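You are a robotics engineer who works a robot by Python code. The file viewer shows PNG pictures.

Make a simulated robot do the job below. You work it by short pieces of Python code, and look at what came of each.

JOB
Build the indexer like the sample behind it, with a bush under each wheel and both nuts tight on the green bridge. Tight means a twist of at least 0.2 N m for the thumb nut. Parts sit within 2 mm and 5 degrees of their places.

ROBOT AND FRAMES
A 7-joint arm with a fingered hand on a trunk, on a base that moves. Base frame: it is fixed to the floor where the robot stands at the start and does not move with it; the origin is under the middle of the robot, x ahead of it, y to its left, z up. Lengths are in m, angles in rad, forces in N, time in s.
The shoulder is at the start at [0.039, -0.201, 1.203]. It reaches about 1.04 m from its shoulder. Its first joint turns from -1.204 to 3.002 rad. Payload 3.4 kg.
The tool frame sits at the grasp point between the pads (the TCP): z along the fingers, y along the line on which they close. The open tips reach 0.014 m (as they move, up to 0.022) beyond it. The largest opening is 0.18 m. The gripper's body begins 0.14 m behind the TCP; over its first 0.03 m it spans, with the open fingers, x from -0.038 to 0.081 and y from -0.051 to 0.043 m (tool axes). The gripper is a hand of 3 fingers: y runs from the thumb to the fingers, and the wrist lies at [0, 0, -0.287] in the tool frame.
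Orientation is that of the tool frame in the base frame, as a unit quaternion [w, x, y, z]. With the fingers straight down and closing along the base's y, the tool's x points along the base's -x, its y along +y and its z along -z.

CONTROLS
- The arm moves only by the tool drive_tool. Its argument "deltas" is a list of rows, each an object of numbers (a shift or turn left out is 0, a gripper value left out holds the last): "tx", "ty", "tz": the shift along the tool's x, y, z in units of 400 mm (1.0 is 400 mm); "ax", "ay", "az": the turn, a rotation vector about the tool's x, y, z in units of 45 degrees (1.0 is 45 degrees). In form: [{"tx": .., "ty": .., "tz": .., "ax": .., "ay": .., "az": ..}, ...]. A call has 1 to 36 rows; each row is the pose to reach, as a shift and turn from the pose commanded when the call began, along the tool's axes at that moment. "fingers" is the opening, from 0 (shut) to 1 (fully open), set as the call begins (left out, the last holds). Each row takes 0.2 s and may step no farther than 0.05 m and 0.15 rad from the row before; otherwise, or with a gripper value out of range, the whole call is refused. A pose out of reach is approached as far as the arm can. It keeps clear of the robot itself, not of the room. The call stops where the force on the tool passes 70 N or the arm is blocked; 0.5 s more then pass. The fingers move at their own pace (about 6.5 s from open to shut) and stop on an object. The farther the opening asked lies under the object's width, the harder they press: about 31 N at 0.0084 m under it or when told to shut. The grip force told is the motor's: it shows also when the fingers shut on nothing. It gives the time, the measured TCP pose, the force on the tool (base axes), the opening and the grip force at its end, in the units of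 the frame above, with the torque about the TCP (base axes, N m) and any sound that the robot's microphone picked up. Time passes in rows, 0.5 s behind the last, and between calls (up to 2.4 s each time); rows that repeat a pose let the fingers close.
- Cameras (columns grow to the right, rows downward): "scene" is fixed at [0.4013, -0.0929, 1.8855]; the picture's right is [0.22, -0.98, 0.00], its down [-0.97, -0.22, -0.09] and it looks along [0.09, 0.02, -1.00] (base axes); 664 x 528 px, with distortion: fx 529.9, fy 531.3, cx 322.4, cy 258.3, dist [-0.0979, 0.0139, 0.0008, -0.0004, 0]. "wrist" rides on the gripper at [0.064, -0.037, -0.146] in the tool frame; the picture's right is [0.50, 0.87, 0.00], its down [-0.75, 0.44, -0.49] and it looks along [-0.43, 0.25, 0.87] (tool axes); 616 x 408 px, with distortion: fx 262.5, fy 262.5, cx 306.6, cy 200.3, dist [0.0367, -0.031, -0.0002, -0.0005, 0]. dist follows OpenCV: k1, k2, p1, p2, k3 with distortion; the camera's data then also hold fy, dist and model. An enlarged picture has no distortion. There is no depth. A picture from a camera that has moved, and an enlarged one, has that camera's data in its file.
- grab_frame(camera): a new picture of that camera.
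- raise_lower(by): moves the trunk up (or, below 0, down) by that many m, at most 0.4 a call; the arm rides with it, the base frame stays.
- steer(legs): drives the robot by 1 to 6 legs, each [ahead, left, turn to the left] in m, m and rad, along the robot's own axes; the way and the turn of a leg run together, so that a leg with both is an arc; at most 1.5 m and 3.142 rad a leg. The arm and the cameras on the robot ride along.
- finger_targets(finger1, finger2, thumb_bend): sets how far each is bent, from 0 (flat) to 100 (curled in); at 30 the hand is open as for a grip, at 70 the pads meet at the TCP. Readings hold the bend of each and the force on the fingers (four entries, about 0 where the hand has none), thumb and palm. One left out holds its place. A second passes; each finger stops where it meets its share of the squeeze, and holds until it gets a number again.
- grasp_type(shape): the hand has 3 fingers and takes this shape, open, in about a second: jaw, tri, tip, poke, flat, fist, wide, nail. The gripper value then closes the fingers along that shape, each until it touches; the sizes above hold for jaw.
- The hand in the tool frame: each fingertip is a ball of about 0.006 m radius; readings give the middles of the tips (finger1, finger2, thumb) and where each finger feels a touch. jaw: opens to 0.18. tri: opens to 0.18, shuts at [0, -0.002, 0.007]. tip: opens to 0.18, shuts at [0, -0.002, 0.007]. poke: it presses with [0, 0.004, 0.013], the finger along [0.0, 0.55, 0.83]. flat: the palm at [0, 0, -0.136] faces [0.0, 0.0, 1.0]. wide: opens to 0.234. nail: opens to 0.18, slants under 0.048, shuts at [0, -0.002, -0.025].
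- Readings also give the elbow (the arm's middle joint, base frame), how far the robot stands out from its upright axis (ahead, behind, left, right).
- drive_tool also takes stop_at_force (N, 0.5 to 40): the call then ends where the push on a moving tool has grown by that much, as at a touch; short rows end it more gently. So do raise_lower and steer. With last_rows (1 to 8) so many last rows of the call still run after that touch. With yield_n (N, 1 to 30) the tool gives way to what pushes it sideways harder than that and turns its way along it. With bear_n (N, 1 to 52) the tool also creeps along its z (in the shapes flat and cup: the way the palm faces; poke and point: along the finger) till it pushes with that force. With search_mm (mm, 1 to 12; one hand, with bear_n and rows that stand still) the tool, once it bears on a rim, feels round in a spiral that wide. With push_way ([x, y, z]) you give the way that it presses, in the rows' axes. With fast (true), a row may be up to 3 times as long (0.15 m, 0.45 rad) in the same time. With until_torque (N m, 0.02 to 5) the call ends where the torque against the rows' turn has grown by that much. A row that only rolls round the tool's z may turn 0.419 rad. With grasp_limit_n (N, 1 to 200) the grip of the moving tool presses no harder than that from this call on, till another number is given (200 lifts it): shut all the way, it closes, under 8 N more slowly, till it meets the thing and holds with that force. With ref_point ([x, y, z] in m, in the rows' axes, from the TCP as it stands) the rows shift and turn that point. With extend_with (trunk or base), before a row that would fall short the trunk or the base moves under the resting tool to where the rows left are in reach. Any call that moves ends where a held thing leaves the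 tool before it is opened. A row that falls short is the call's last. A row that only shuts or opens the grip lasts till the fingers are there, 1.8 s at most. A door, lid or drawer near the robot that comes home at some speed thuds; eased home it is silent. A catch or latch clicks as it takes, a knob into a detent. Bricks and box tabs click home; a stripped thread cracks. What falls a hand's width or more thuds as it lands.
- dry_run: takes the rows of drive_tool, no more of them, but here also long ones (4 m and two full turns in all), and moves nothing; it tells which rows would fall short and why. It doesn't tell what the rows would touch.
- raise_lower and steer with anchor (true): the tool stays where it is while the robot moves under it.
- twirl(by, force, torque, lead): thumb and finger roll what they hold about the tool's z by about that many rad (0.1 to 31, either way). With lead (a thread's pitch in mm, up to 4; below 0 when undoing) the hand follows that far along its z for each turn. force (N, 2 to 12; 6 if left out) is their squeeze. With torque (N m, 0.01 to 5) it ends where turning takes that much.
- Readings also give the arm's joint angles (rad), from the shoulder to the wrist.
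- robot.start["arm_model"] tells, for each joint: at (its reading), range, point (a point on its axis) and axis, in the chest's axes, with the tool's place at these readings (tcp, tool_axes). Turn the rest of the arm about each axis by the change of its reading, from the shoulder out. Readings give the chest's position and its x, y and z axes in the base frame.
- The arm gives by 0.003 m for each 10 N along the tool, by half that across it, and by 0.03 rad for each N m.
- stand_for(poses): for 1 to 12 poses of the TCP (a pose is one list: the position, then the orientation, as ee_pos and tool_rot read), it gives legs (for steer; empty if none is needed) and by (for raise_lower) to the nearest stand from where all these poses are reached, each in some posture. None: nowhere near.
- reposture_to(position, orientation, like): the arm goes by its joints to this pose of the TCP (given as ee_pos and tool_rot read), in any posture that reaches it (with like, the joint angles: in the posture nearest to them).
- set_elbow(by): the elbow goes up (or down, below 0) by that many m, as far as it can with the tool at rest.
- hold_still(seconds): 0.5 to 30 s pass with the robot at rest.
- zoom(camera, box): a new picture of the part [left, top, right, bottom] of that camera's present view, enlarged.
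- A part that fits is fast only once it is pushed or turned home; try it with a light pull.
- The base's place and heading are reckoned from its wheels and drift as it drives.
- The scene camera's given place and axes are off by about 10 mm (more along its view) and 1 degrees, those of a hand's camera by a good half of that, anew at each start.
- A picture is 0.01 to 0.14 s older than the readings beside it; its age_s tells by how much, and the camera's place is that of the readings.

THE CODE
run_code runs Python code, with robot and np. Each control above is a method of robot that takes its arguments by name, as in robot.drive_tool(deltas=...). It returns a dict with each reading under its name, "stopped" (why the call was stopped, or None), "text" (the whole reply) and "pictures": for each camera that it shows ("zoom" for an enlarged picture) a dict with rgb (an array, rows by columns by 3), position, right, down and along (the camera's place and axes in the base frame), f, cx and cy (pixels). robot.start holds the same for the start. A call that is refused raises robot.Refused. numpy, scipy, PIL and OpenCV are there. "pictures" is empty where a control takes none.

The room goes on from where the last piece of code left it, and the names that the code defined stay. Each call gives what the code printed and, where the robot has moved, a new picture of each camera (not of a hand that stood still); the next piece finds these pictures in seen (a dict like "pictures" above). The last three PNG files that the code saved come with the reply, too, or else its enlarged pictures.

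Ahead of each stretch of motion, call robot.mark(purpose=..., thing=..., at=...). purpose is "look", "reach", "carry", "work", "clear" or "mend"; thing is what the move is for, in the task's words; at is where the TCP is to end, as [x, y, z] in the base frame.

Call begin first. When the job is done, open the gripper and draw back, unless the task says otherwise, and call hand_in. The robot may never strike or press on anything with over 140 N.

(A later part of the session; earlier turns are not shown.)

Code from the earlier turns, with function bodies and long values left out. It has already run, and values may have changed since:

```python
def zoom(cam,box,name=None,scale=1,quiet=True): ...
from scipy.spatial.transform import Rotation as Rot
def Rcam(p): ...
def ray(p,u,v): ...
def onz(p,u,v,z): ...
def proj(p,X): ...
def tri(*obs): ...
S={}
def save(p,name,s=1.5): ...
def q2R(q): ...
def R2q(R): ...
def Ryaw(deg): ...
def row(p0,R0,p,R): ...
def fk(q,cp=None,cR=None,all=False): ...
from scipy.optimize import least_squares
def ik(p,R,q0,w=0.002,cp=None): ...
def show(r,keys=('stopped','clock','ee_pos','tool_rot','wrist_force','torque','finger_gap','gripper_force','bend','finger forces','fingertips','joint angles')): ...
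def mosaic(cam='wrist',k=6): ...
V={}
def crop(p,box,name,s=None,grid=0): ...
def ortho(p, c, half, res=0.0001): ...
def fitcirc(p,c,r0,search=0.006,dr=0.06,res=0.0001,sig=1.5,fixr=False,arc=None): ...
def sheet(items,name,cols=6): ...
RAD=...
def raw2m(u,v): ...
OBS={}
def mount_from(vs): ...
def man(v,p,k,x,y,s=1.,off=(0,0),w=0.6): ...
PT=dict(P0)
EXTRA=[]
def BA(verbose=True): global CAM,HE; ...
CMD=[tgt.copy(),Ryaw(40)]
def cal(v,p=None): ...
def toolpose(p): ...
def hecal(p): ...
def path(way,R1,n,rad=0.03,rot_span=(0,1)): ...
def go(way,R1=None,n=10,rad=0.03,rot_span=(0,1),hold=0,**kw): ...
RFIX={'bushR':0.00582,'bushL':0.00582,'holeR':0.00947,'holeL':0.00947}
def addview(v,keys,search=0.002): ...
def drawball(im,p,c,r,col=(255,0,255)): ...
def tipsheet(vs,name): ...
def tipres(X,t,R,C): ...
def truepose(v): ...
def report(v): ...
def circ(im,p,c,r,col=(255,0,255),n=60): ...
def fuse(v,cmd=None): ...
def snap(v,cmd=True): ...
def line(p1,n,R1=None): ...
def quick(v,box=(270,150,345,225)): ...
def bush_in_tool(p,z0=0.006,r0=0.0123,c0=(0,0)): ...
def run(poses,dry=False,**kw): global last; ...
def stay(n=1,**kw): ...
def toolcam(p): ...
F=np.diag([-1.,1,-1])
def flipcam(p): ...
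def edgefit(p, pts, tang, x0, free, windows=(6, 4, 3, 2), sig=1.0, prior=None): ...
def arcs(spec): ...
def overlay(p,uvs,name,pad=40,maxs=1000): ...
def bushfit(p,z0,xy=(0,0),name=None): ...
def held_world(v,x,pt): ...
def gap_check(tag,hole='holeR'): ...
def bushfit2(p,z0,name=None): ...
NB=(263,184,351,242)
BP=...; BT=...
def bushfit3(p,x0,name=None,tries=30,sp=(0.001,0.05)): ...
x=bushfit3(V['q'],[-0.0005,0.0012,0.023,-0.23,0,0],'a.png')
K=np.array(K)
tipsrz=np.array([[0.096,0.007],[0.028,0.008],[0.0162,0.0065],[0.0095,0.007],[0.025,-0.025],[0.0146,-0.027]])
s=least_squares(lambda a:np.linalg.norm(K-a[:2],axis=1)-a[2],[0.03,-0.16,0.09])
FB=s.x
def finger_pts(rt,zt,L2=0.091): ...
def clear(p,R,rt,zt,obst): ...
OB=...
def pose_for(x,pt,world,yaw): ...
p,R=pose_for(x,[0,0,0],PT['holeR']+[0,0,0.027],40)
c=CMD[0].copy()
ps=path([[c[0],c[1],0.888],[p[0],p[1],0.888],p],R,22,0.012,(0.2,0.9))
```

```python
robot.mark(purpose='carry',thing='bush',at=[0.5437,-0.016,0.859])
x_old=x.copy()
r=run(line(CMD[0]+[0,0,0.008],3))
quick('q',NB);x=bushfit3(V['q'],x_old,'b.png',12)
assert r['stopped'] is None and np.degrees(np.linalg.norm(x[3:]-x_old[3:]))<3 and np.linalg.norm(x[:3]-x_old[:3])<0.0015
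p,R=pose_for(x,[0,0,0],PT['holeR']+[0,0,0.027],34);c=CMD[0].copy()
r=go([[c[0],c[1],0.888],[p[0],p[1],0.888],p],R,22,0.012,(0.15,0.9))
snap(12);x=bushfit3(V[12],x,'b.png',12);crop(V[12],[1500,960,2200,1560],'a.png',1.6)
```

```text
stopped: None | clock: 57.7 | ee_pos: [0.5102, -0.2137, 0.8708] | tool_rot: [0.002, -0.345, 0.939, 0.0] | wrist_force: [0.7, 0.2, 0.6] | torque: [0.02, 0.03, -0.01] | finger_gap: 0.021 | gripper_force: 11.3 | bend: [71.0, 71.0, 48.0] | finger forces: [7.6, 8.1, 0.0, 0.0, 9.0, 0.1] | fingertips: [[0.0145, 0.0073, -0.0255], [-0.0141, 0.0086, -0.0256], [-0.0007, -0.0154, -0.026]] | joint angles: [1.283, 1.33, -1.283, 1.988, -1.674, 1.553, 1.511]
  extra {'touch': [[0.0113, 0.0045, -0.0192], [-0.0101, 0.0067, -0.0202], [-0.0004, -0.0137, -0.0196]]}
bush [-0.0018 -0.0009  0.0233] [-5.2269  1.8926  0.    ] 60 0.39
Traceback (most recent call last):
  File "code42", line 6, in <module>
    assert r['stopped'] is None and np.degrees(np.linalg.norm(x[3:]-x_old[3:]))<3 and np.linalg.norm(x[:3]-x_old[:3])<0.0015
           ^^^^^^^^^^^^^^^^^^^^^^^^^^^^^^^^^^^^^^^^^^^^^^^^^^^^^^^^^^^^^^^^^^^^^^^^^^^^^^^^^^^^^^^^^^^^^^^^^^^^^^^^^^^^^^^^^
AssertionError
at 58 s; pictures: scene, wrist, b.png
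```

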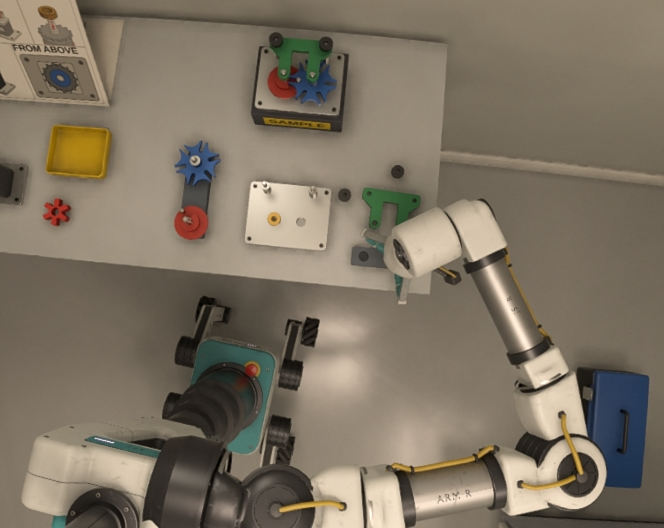

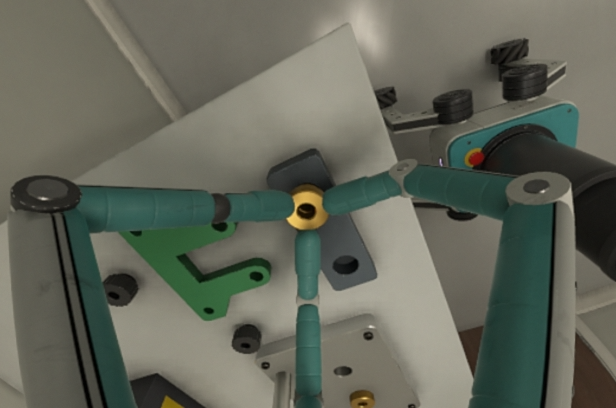

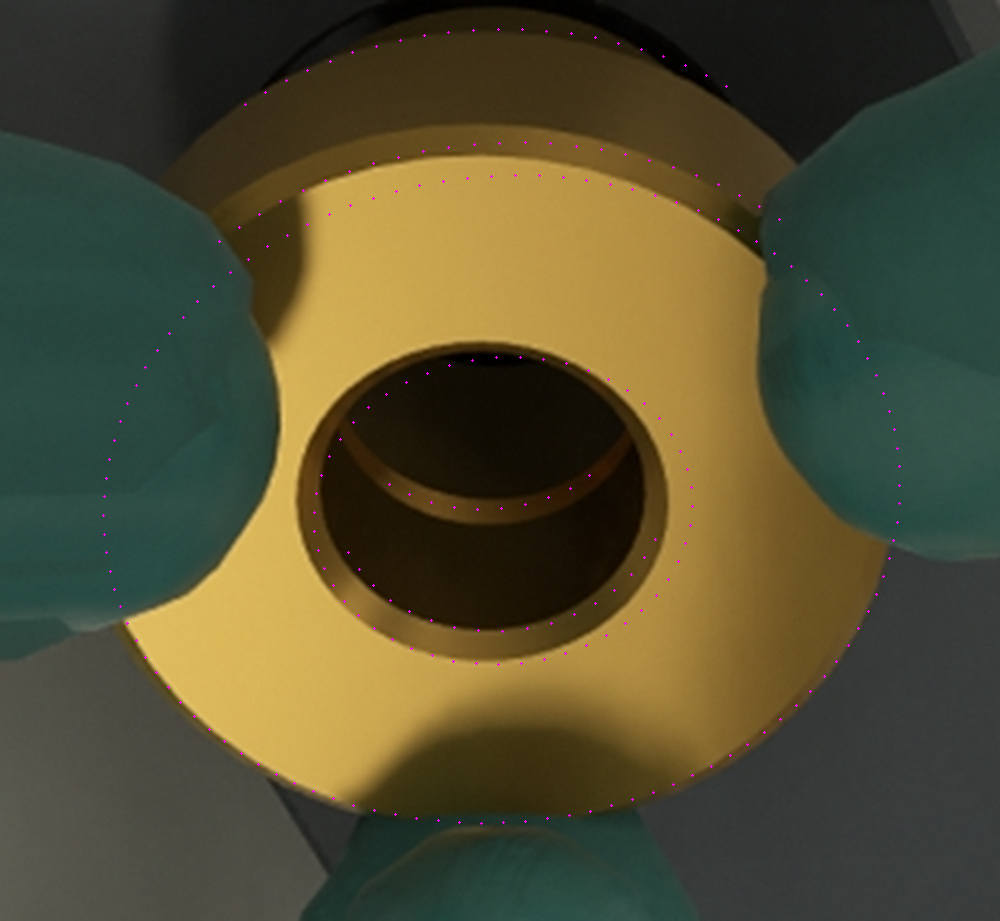

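```python
x=bushfit2(V['q'],-0.0205)
assert np.degrees(np.linalg.norm(x[3:]))<3
p,R=pose_for(x,[0,0,0],PT['holeR']+[0,0,0.027],36);c=CMD[0].copy();print(p,clear(p-[0,0,0.019],R,0.025,-0.025,OB))
r=go([[c[0],c[1],0.892],[p[0],p[1],0.892],p],R,20,0.012,(0.15,0.9))
snap(12);x=bushfit2(V[12],-0.0205,'b.png');crop(V[12],[1500,960,2200,1560],'a.png',1.6)
items=addview(12,['scrBR','scrFR','nut1','brBL','brFL'],0.003);sheet(items,'c.png')
```

```text
bush [-0.0003 -0.0008  0.0205] [ 1.2828 -0.1585  0.    ] 144 0.21
[ 0.5455 -0.0184  0.8799] {'studL': 6, 'studR': 26, 'postL': 14, 'postR': 22}
stopped: None | clock: 62.2 | ee_pos: [0.5459, -0.0182, 0.8814] | tool_rot: [0.002, -0.312, 0.95, -0.01] | wrist_force: [0.5, 0.2, -0.2] | torque: [-0.01, -0.01, 0.02] | finger_gap: 0.0203 | gripper_force: 11.2 | bend: [71.0, 71.0, 48.0] | finger forces: [8.9, 9.4, 0.0, 0.0, 7.7, 0.1] | fingertips: [[0.0145, 0.0073, -0.0255], [-0.0141, 0.0086, -0.0256], [-0.0007, -0.0154, -0.026]] | joint angles: [1.356, 0.806, -1.307, 1.934, -1.751, 1.707, 2.023]
  extra {'touch': [[0.0123, 0.0057, -0.021], [-0.0094, 0.0071, -0.02], [-0.0009, -0.0129, -0.0193]]}
view 12 raw-cmd [-0.5 -1.   0. ] [0.4 0.2 1.5]
bush [ 0.0002 -0.0006  0.02  ] [ 2.6515 -0.3581  0.    ] 143 0.03
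a.png [1500, 960, 2200, 1560] scale 1.6
scrBR [-0.75  0.76  0.  ] 8.33
scrFR [-0.6   1.09  0.  ] 8.37
nut1 [-0.88  0.79  0.  ] 8.81
brBL [-1.01  0.86  0.  ] 8.56
brFL [3. 3. 0.] 10.34
at 62 s; pictures: scene, wrist, b.png, a.png, c.png
```

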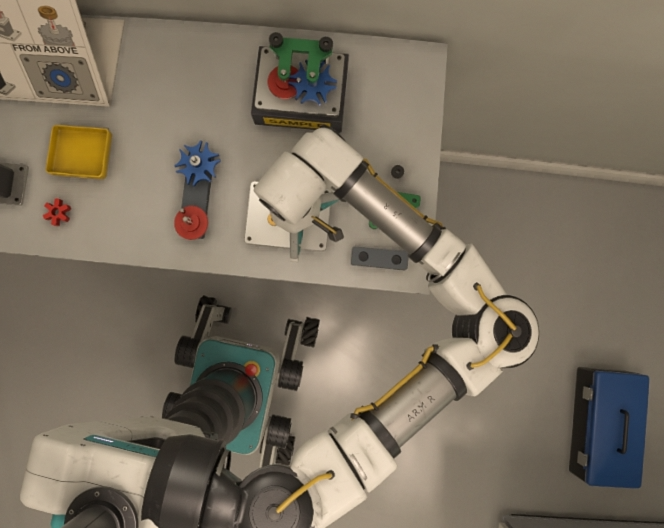

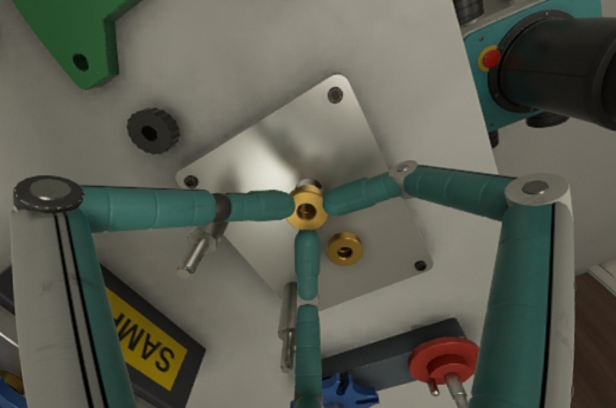

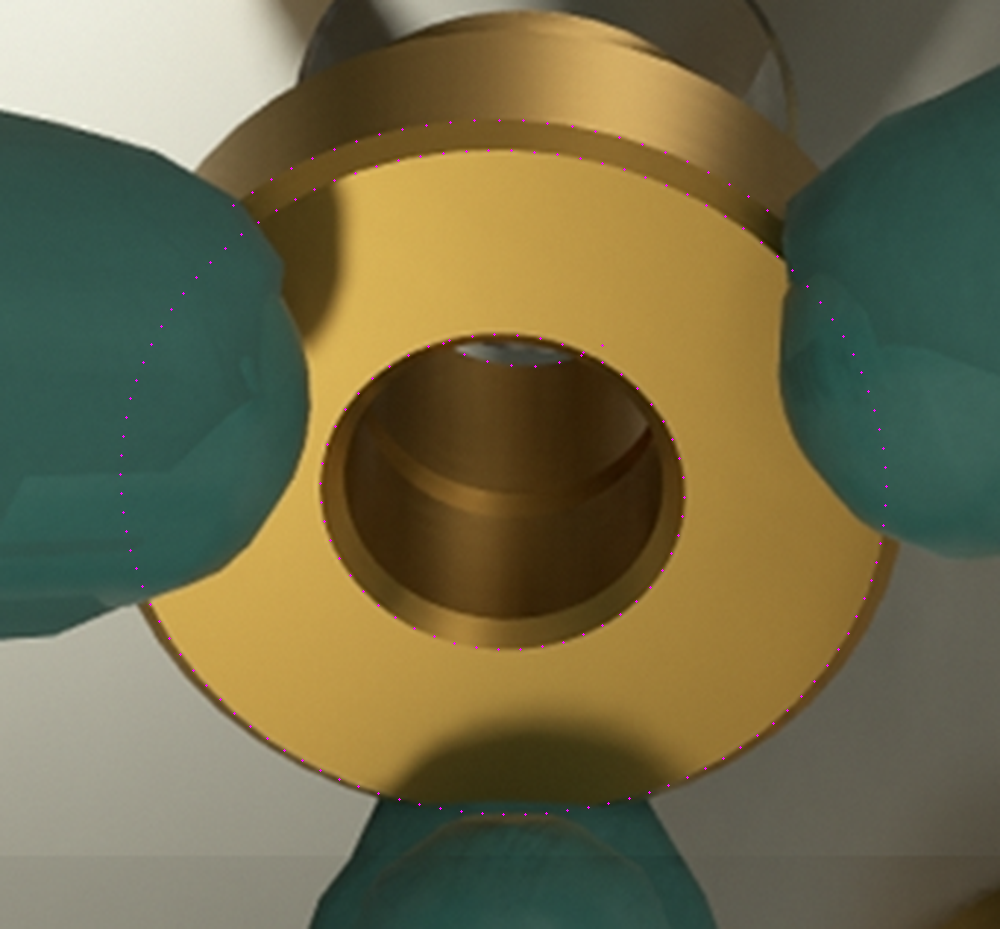

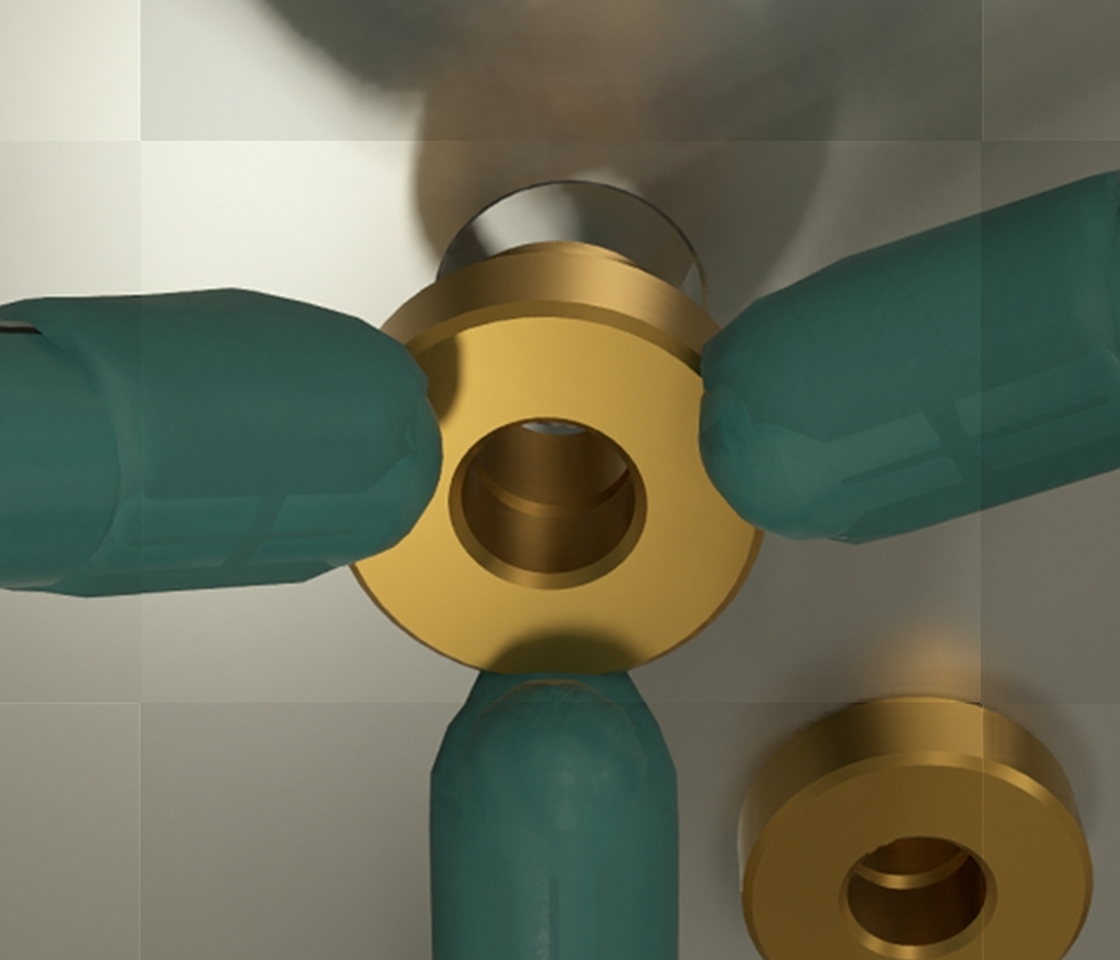

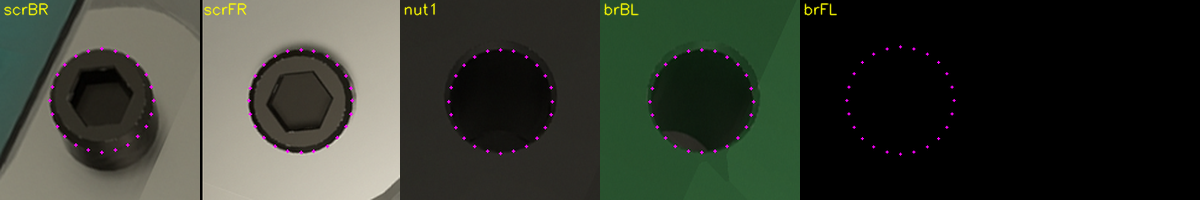

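```python
OBS.pop((12,'brFL'))
for k in('nut1','brBL'):OBS[(12,k)]['w']=0.4
f=fitcirc(hecal(V[12]),PT['holeR'],0.00947,0.002,fixr=True,arc=[(265,405)]);f['p']=V[12];OBS[(12,'holeR')]=f;print(f['X']-PT['holeR'])
PT['seatL']=PT['holeL']+[0,0,0.008];RFIX['seatL']=0.00585;addview(12,['seatL'])
BA(False);report(12);CMD[0],CMD[1]=truepose(12)
print('bottom-hole',held_world(12,x,[0,0,-0.018])-PT['holeR'])
p,R=pose_for(x,[0,0,-0.018],PT['holeR'],30);print(p,clear(p-[0,0,0.010],R,0.025,-0.025,OB))
ps=line(p+[0,0,0.004],3,R)+[(p-[0,0,z],R) for z in (-0.002,-0.0005,0.0007,0.002,0.0035,0.005,0.0065,0.008,0.0092,0.0102,0.011,0.0118,0.0126)]
r=run(ps,stop_at_force=5)
snap(13,False);x=bushfit2(V[13],-0.0205,'a.png')
items=addview(13,['scrBR','scrFR','nut1','seatL'],0.003);sheet(items,'c.png');OBS[(13,'nut1')]['w']=0.4
BA(False);report(13);print('bush top',held_world(13,x,[0,0,0])-PT['holeR'],PT['seatL']-PT['holeL'])
```

```text
[-0.0006  0.0011  0.    ]
seatL [-0.14  0.68  0.  ] 11.7
code15:50: RuntimeWarning: invalid value encountered in sqrt
  sd=np.sqrt(np.diag(np.linalg.inv(s.jac.T@s.jac)))
handeye [ 0.0044 -0.0007 -0.0011  0.0058  0.0041  0.0107] sd [0.0004 0.0003 0.0006 0.0011 0.0011 0.0015] rms 0.30249753593441264
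outliers []
true [ 0.5459 -0.0195  0.8803] cmd [ 0.5455 -0.0184  0.8799] diff mm [ 0.44 -1.04  0.45] rot deg [ 0.03 -0.06  0.28]
bottom-hole [ 0.0005 -0.0005  0.0091]
[ 0.5453 -0.019   0.8713] {'studL': 1, 'studR': 31, 'postL': 11, 'postR': 27}
stopped: stopped in row 16: the force on the tool changed by as much as was asked; the commanded pose now lies on the row's line, as far along as the tool got | clock: 66.1 | ee_pos: [0.5456, -0.0181, 0.8614] | tool_rot: [0.004, -0.257, 0.966, -0.022] | wrist_force: [1.2, -0.6, 1.3] | torque: [0.0, 0.0, -0.01] | finger_gap: 0.0213 | gripper_force: 11.0 | bend: [71.0, 71.0, 48.0] | finger forces: [9.3, 9.1, 0.0, 0.0, 6.9, 0.1] | fingertips: [[0.0136, 0.0088, -0.025], [-0.0141, 0.0086, -0.0256], [-0.0007, -0.0154, -0.026]] | joint angles: [1.326, 0.791, -1.323, 1.934, -1.801, 1.7, 2.152]
  extra {'touch': [[0.0124, 0.0053, -0.02], [-0.0108, 0.0061, -0.0196], [0.0, -0.0136, -0.0203]]}
view 13 raw-cmd [-0.7  1.9 -0.3] [0.3 0.9 0. ]
bush [ 0.0001 -0.001   0.0202] [ 2.5398 -0.1548  0.    ] 139 0.07
scrBR [ 1.66 -1.02  0.  ] 8.5
scrFR [0.15 0.75 0.  ] 8.41
nut1 [0.54 0.69 0.  ] 8.72
seatL [ 2.42 -1.01  0.  ] 11.7
handeye [ 0.0044 -0.0008 -0.0012  0.0057  0.004   0.0107] sd [0.0004 0.0003 0.0006 0.0011 0.0011 0.0015] rms 1.7347230587252487
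outliers [((12, 'scrFR'), array([3.4, 0.3])), ((13, 'scrBR'), array([20. , -0.2])), ((13, 'scrFR'), array([-17.8,  -0.6])), ((13, 'nut1'), array([-1.4, -5.2]))]
true [ 0.544  -0.0178  0.8619] cmd [ 0.5453 -0.019   0.8614] diff mm [-1.36  1.22  0.52] rot deg [-0.16 -0.01 -0.07]
bush top [-0.0014  0.0009  0.0089] [-0.0122 -0.0549  0.0735]
at 66 s; pictures: scene, wrist, a.png, c.png
```

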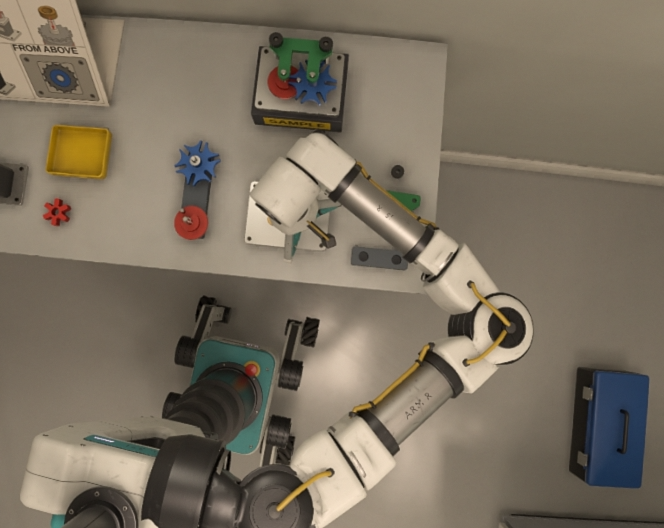

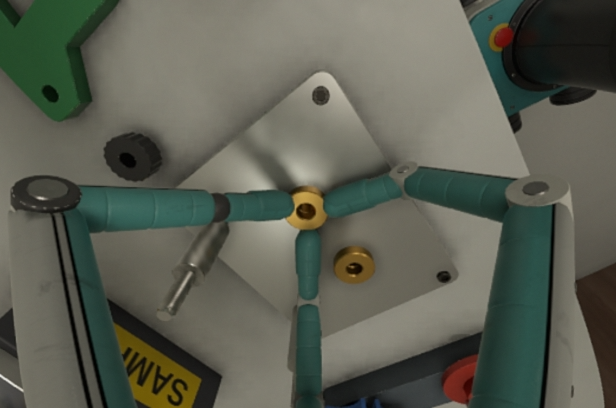

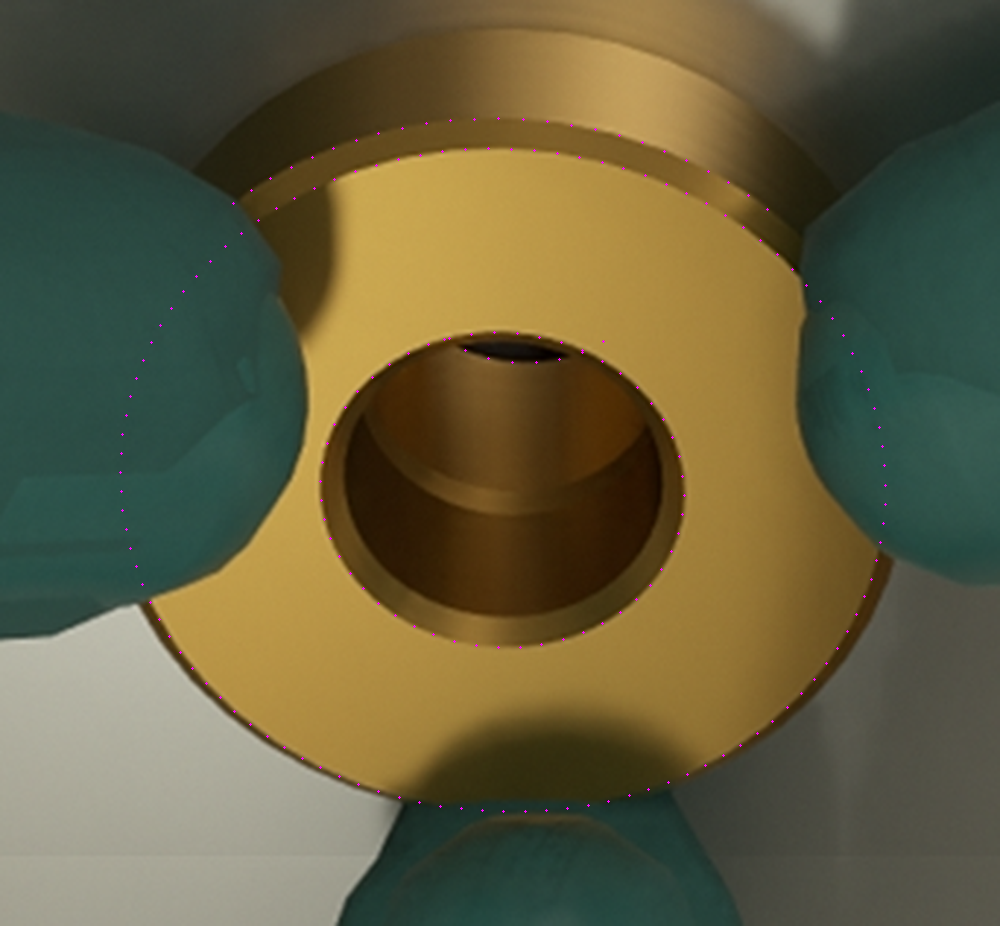

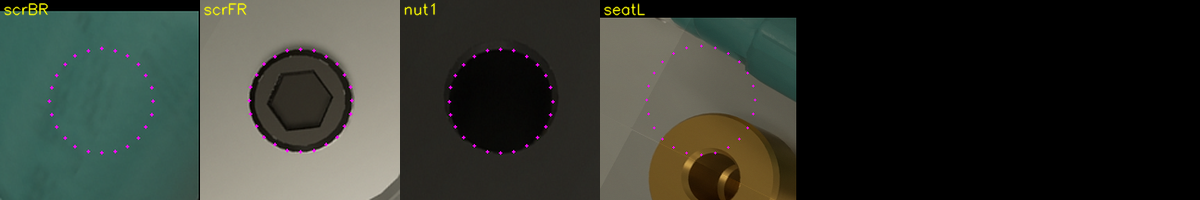

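```python
OBS.pop((13,'scrBR'));PT['seatL']=PT['holeL']+[0,0,0.008]
def seatres(X,t,R,C): return list((X['seatL']-X['holeL']-[0,0,0.008])/0.001) if 'seatL' in X else []
EXTRA[:]=[tipres,seatres]
items=addview(13,['seatL','brBL'],0.003);OBS[(13,'brBL')]['w']=0.4
BA(False);report(13);print('bush top',held_world(13,x,[0,0,0])-PT['holeR'],PT['seatL']-PT['holeL'])
crop(V[13],[1500,1500,2300,2440],'a.png',1);sheet(items,'b.png')
```

```text
seatL [0.37 0.93 0.  ] 11.7
brBL [0.54 0.39 0.  ] 8.53
handeye [ 0.0044 -0.0008 -0.001   0.0055  0.0038  0.0105] sd [0.0004 0.0003 0.0006 0.0011 0.0011 0.0015] rms 0.30446865629981495
outliers []
true [ 0.545  -0.0182  0.8608] cmd [ 0.5453 -0.019   0.8614] diff mm [-0.3   0.8  -0.61] rot deg [ 0.2  -0.11 -0.31]
bush top [-0.0002  0.0002  0.0078] [ 0.0003 -0.0001  0.0079]
a.png [1500, 1500, 2300, 2440] scale 1
at 66 s; pictures: a.png, b.png
```

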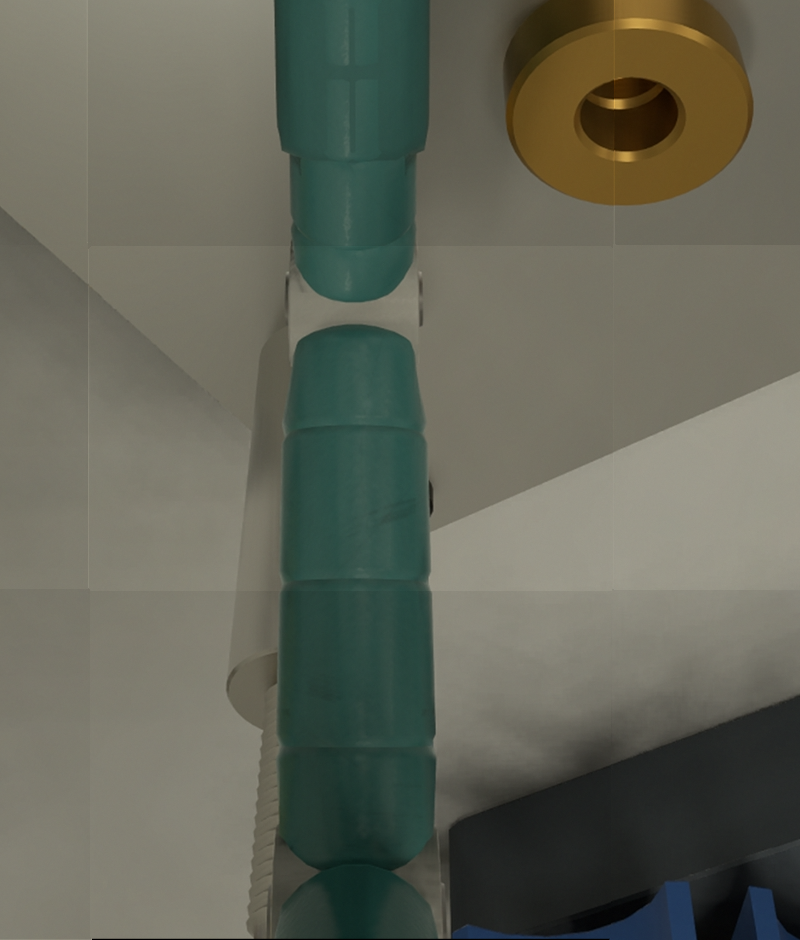

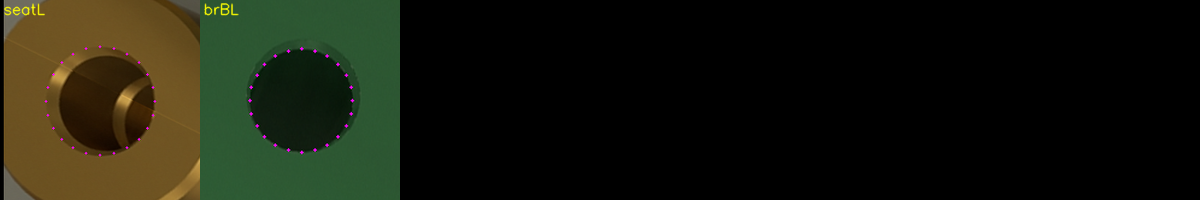

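```python
for k in('redtop','pin','bluetop','S_red','S_blue','S_pin','S_scrFR','scrFR','holeL','holeR','postL','postR'):print(k,PT[k])
def lines_(segs,step=0.0007):
    P=[];T=[]
    for a,b in segs:
        a,b=np.array(a,float),np.array(b,float);n=max(3,int(np.linalg.norm(b-a)/step));P.append(np.linspace(a,b,n));T.append(np.tile((b-a)/np.linalg.norm(b-a),(n,1)))
    return np.vstack(P),np.vstack(T)
def Wx(x,P): return P@Rot.from_rotvec(x[3:]).as_matrix().T+np.array(x[:3])
RS=[(0.0035,0,0,360),(0.006,-0.016,0,360),(0.018,-0.034,75,285),(0.032,-0.042,0,360),(0.032,-0.048,0,360),(0.0028,-0.0293,0,360,(0.026,0))]
RP,RT=arcs(RS);xr=np.r_[PT['redtop'],0,0,np.radians(46.4)]
overlay(V[6],[proj(cal(6),Wx(xr,RP))],'a.png');overlay(V[2],[proj(cal(2),Wx(xr,RP))],'b.png');overlay(S['red'],[proj(cal('S',S['red']),Wx(xr,RP))],'c.png')
```

```text
redtop [0.4998 0.1883 0.9266]
pin [0.5178 0.2071 0.8974]
bluetop [0.6152 0.2013 0.9257]
S_red [0.7878 0.0601 0.9881]
S_blue [0.7938 0.0086 0.988 ]
S_pin [0.7909 0.0344 0.9589]
S_scrFR [ 0.7569 -0.0395  0.9349]
scrFR [ 0.5085 -0.0665  0.8757]
holeL [0.5398 0.0332 0.8732]
holeR [ 0.5455 -0.0184  0.8732]
postL [0.5936 0.0581 0.9361]
postR [ 0.6032 -0.031   0.9361]
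at 66 s; pictures: a.png, b.png, c.png
```

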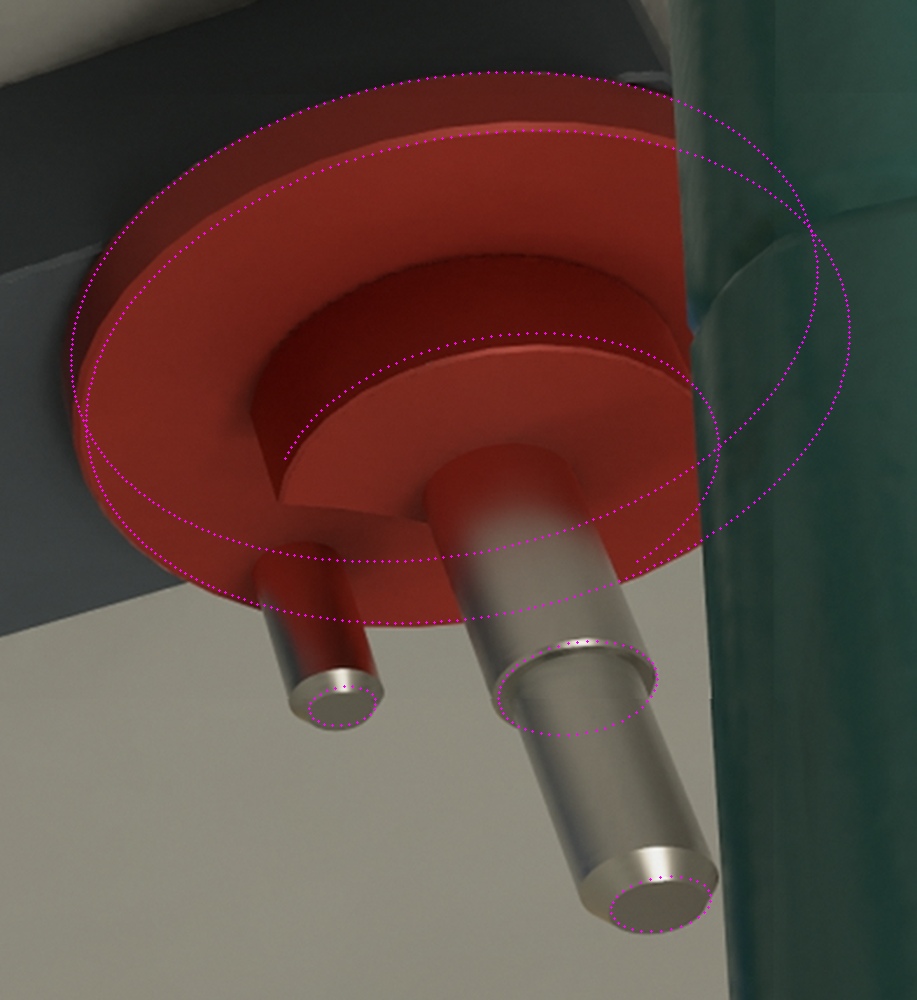

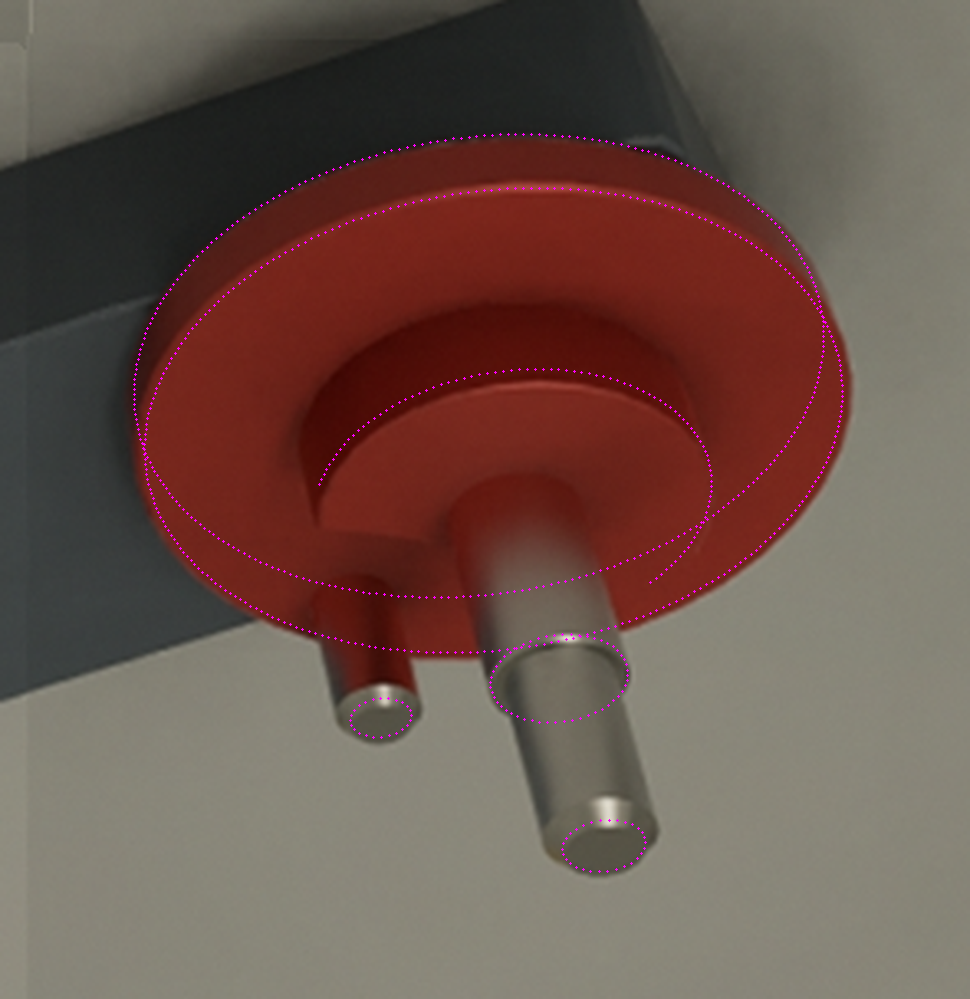

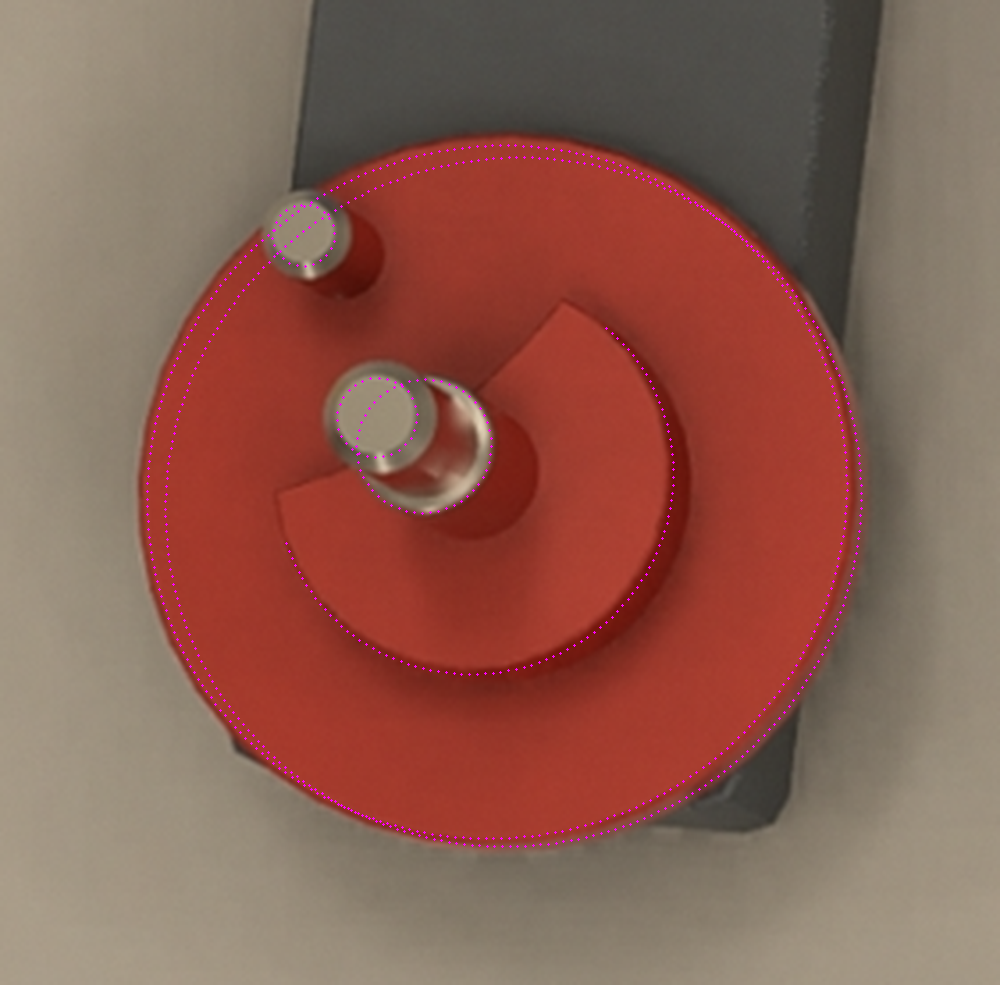

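```python
CMD[0]=truepose(13)[0]
c=CMD[0].copy();w=PT['redtop'];g=np.array([w[0],w[1],w[2]-0.022-0.025])
ps=path([[c[0],c[1],0.935],[g[0],g[1],0.935],g+[0,0,0.003]],Ryaw(180),34,0.025,(0.14,0.92))
print(run(ps,dry=True),min(min(clear(a,b,0.025,-0.025,OB).values()) for a,b in ps[1:]), max(np.linalg.norm(Rot.from_matrix(a[1].T@b[1]).as_rotvec()) for a,b in zip(ps,ps[1:])))
robot.mark(purpose='clear',thing='bush',at=[c[0],c[1],0.93])
stay(1,fingers=0.19)
robot.mark(purpose='reach',thing='red wheel',at=list(g))
r=run(ps)
snap(14);crop(V[14],[1340,800,2340,1700],'a.png',1.1)
```

```text
every row is in reach
fingertips at the last pose, as now bent (base frame): [[0.514, 0.179, 0.909], [0.486, 0.18, 0.909], [0.5, 0.203, 0.908]] 3 0.14782060727788823
stopped: None | clock: 67.3 | ee_pos: [0.5444, -0.0185, 0.8598] | tool_rot: [0.005, -0.257, 0.966, -0.021] | wrist_force: [-0.3, 0.4, 0.1] | torque: [0.0, -0.01, 0.01] | finger_gap: 0.0343 | gripper_force: 0.0 | bend: [68.0, 68.0, 48.0] | finger forces: [0.1, 0.0, 0.1, 0.0, 0.1, 0.0] | fingertips: [[0.0211, 0.0116, -0.0248], [-0.02, 0.0109, -0.0254], [-0.0003, -0.0245, -0.025]] | joint angles: [1.326, 0.792, -1.323, 1.937, -1.801, 1.698, 2.154]
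  extra {'mean force': [0.38, -0.12, 0.23]}
stopped: None | clock: 74.5 | ee_pos: [0.4994, 0.1885, 0.8839] | tool_rot: [0.001, 1.0, -0.003, 0.001] | wrist_force: [-0.2, 0.0, 0.4] | torque: [-0.02, 0.03, 0.01] | finger_gap: 0.0343 | gripper_force: 0.1 | bend: [68.0, 68.0, 48.0] | finger forces: [0.1, 0.0, 0.0, 0.1, 0.0, 0.0] | fingertips: [[0.0211, 0.0116, -0.0248], [-0.02, 0.0109, -0.0254], [-0.0003, -0.0245, -0.025]] | joint angles: [1.475, 0.295, -1.478, 1.798, -1.714, 1.655, -0.079]
view 14 raw-cmd [ 1.1 -2.7  0.9] [-0.4  0.2  1.3]
a.png [1340, 800, 2340, 1700] scale 1.1
at 75 s; pictures: scene, wrist, a.png
```

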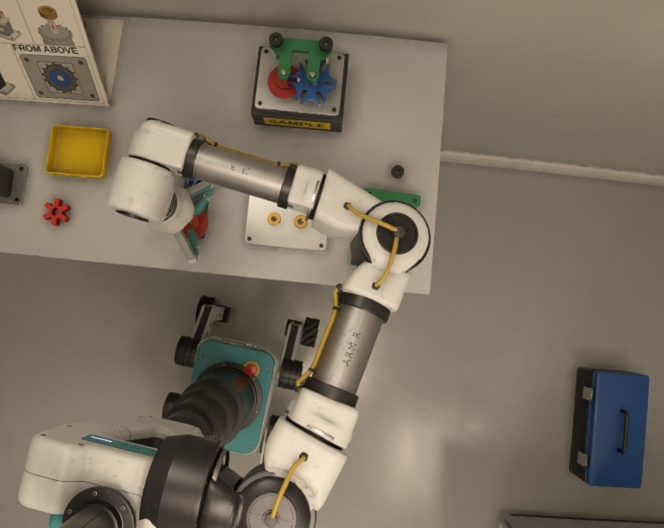

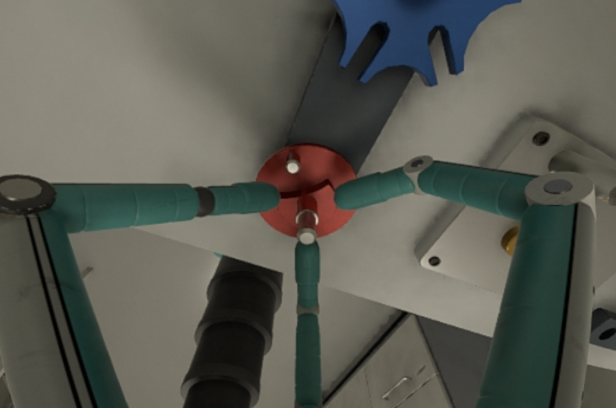

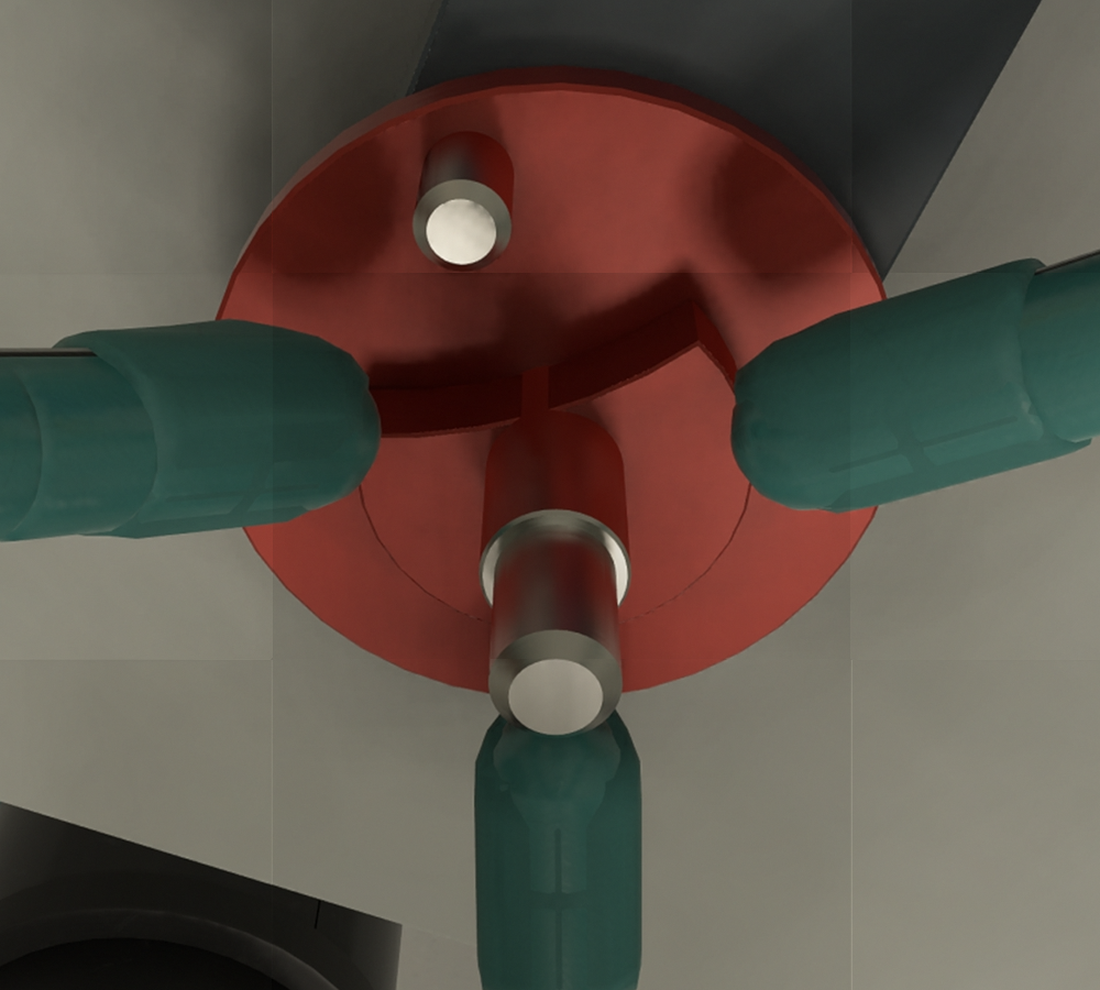

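```python
RAD.update(redtop=0.0035,pin=0.0028,bluetop=0.0035)
items=addview(14,['redtop','pin','scrFL'],0.003)+addview(6,['redtop','pin'],0.003)+addview(5,['redtop','pin'],0.003);sheet(items,'b.png',7)
BA(False);report(14)
for k in('redtop','pin'):print(k,PT[k])
w=PT['redtop']
for r0,z,a0,a1 in [(0.005,-0.0015,-40,100),(0.006,-0.016,-40,100),(0.0178,-0.033,165,255),(0.0325,-0.042,-10,70),(0.033,-0.0425,150,270),(0.033,-0.0425,-10,70),(0.033,-0.0475,-10,70)]:
    P,T=arcs([(r0,z,a0,a1)]);xx,i=edgefit(cal(14),P,T,np.r_[w,0,0,0],[2],windows=(3,2));print(r0,z,round((xx[2]-w[2])*1000,2),i['n'],len(P),i['med'])
```

```text
redtop [-0.46 -0.64  0.  ] 6.97
pin [-0.38 -0.42  0.  ] 5.71
scrFL [ 0.33 -0.64  0.  ] 8.28
redtop [ 0.52 -0.86  0.  ] 6.76
pin [ 0.44 -0.46  0.  ] 5.4
redtop [0.79 1.56 0.  ] 6.81
pin [0.83 1.74 0.  ] 5.44
handeye [ 0.0045 -0.0008 -0.001   0.0055  0.003   0.0106] sd [0.0003 0.0003 0.0005 0.001  0.001  0.0014] rms 0.313019936628196
outliers []
true [0.5    0.1877 0.8829] cmd [0.4998 0.1883 0.8826] diff mm [ 0.15 -0.67  0.32] rot deg [-0.07 -0.02 -0.35]
redtop [0.4999 0.1881 0.9272]
pin [0.5179 0.2069 0.8982]
0.005 -0.0015 0.04 15 17 0.1687901396076057
0.006 -0.016 0.19 17 20 0.38350215012313804
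0.0178 -0.033 -0.38 17 39 0.7399508146008977
0.0325 -0.042 0.34 61 64 0.270260347709053
0.033 -0.0425 -0.27 82 98 0.5517401918784353
0.033 -0.0425 0.34 65 65 0.2532006178808571
0.033 -0.0475 0.3 65 65 0.256112109773638
at 75 s; pictures: b.png
```

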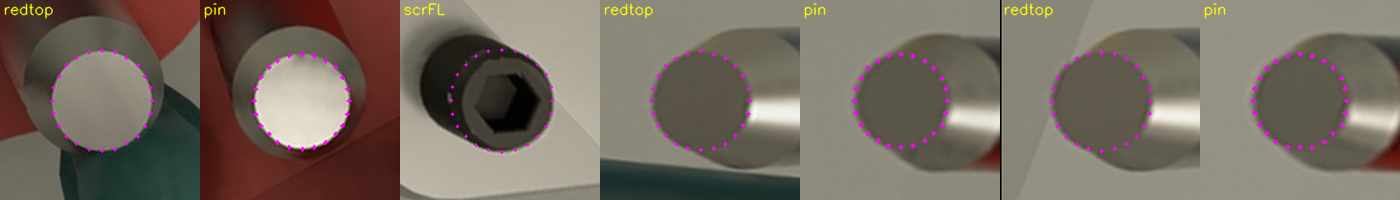

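```python
# model angles: pin at 0 deg; the camera looks from about -16 deg
RS=[(0.00349,0,0,360),(0.005,-0.0015,-90,60),(0.006,-0.0159,-90,60),(0.0325,-0.042,-60,30),(0.033,-0.0425,-60,30),(0.033,-0.0425,100,230),(0.033,-0.0475,-55,25),(0.00285,-0.029,0,360,(0.026,0)),(0.004,-0.0302,-90,60,(0.026,0))]
RP,RT=arcs(RS)
def world2flip(v,xw):
    p,R=truepose(v);Rf=R@F;return np.r_[(xw[:3]-p)@Rf,Rot.from_matrix(Rf.T@Rot.from_rotvec(xw[3:]).as_matrix()).as_rotvec()]
def flip2world(v,x):
    p,R=truepose(v);Rf=R@F;return np.r_[p+Rf@x[:3],Rot.from_matrix(Rf@Rot.from_rotvec(x[3:]).as_matrix()).as_rotvec()]
def desc(x):
    R=Rot.from_rotvec(x[3:]).as_matrix();return f"pos {np.round(x[:3]*1000,2)} lean(x,y)deg {np.degrees(R[:2,2]).round(2)} yaw {np.degrees(np.arctan2(R[1,0],R[0,0])):.2f}"
def mfit(q,P,T,x0,name=None,tries=12,sp=(0.0005,0.015),pivot=(0,0,-0.022),windows=(10,6,4,2,1.5),free=[0,1,2,3,4,5]):
    # fit in a frame pre-rotated by the guess, so that the rotation vector stays small
    R0=Rot.from_rotvec(x0[3:]).as_matrix();pv=np.array(pivot);P1=(P-pv)@R0.T;T1=T@R0.T;c=np.array(x0[:3])+R0@pv
    best=None;rs=np.random.RandomState(1);m=np.zeros(6);m[free]=1
    for t in range(tries):
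        xi=np.r_[c,0,0,0]+(t>0)*m*np.r_[rs.randn(3)*sp[0],rs.randn(3)*sp[1]]
        try: x,i=edgefit(q,P1,T1,xi,free,windows=windows)
        except Exception as e: continue
        if best is None or i['n']>best[1]['n']: best=(x,i)
    x,i=best;R=Rot.from_rotvec(x[3:]).as_matrix()@R0;x=np.r_[x[:3]-R@pv,Rot.from_matrix(R).as_rotvec()]
    if name: overlay(q,[i['uv']],name)
    print(desc(x),i['n'],'/',len(P),round(i['med'],2));return x
d=PT['pin']-PT['redtop'];xr0=np.r_[PT['redtop'],0,0,np.arctan2(d[1],d[0])]
x=mfit(flipcam(V[14]),RP,RT,world2flip(14,xr0),'b.png')
hub=Wx(x,np.array([0,0,-0.022]))
CMD[0],CMD[1]=truepose(14)
g=CMD[0]+CMD[1]@F@(hub-np.array([0,-0.0003,0.025]));print(g-CMD[0])
r=run(line(g,2)+[(g,CMD[1])]*6,fingers=0.0,grasp_limit_n=14)
snap(15);x=mfit(flipcam(V[15]),RP,RT,x+np.r_[np.array([0,-0.0003,0.025])-hub,0,0,0],'a.png')
```

```text
pos [ 0.3  -0.26 43.8 ] lean(x,y)deg [0.09 0.22] yaw -133.48 399 / 427 0.25
[-0.0003  0.     -0.0032]
stopped: None | clock: 76.2 | ee_pos: [0.5003, 0.1873, 0.8787] | tool_rot: [0.002, 1.0, -0.003, 0.001] | wrist_force: [-0.4, 1.1, 0.0] | torque: [0.01, 0.01, 0.0] | finger_gap: 0.0087 | gripper_force: 10.1 | bend: [73.0, 73.0, 48.0] | finger forces: [8.5, 6.8, 0.1, 0.1, 9.4, 0.0] | fingertips: [[0.0088, 0.0064, -0.0262], [-0.0078, 0.005, -0.0261], [0.0008, -0.0103, -0.0261]] | joint angles: [1.47, 0.297, -1.482, 1.798, -1.719, 1.649, -0.079]
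  extra {'mean force': [0.1, 0.6, 0.08], 'touch': [[0.0061, 0.0029, -0.024], [-0.0053, 0.0023, -0.0248], [0.0007, -0.0059, -0.0258]]}
view 15 raw-cmd [-0.  -0.7 -2.3] [ 0.6 -0.4 -1. ]
pos [-0.54  1.13 48.76] lean(x,y)deg [-0.13  1.86] yaw -135.46 382 / 427 0.25
at 76 s; pictures: scene, wrist, b.png, a.png
```

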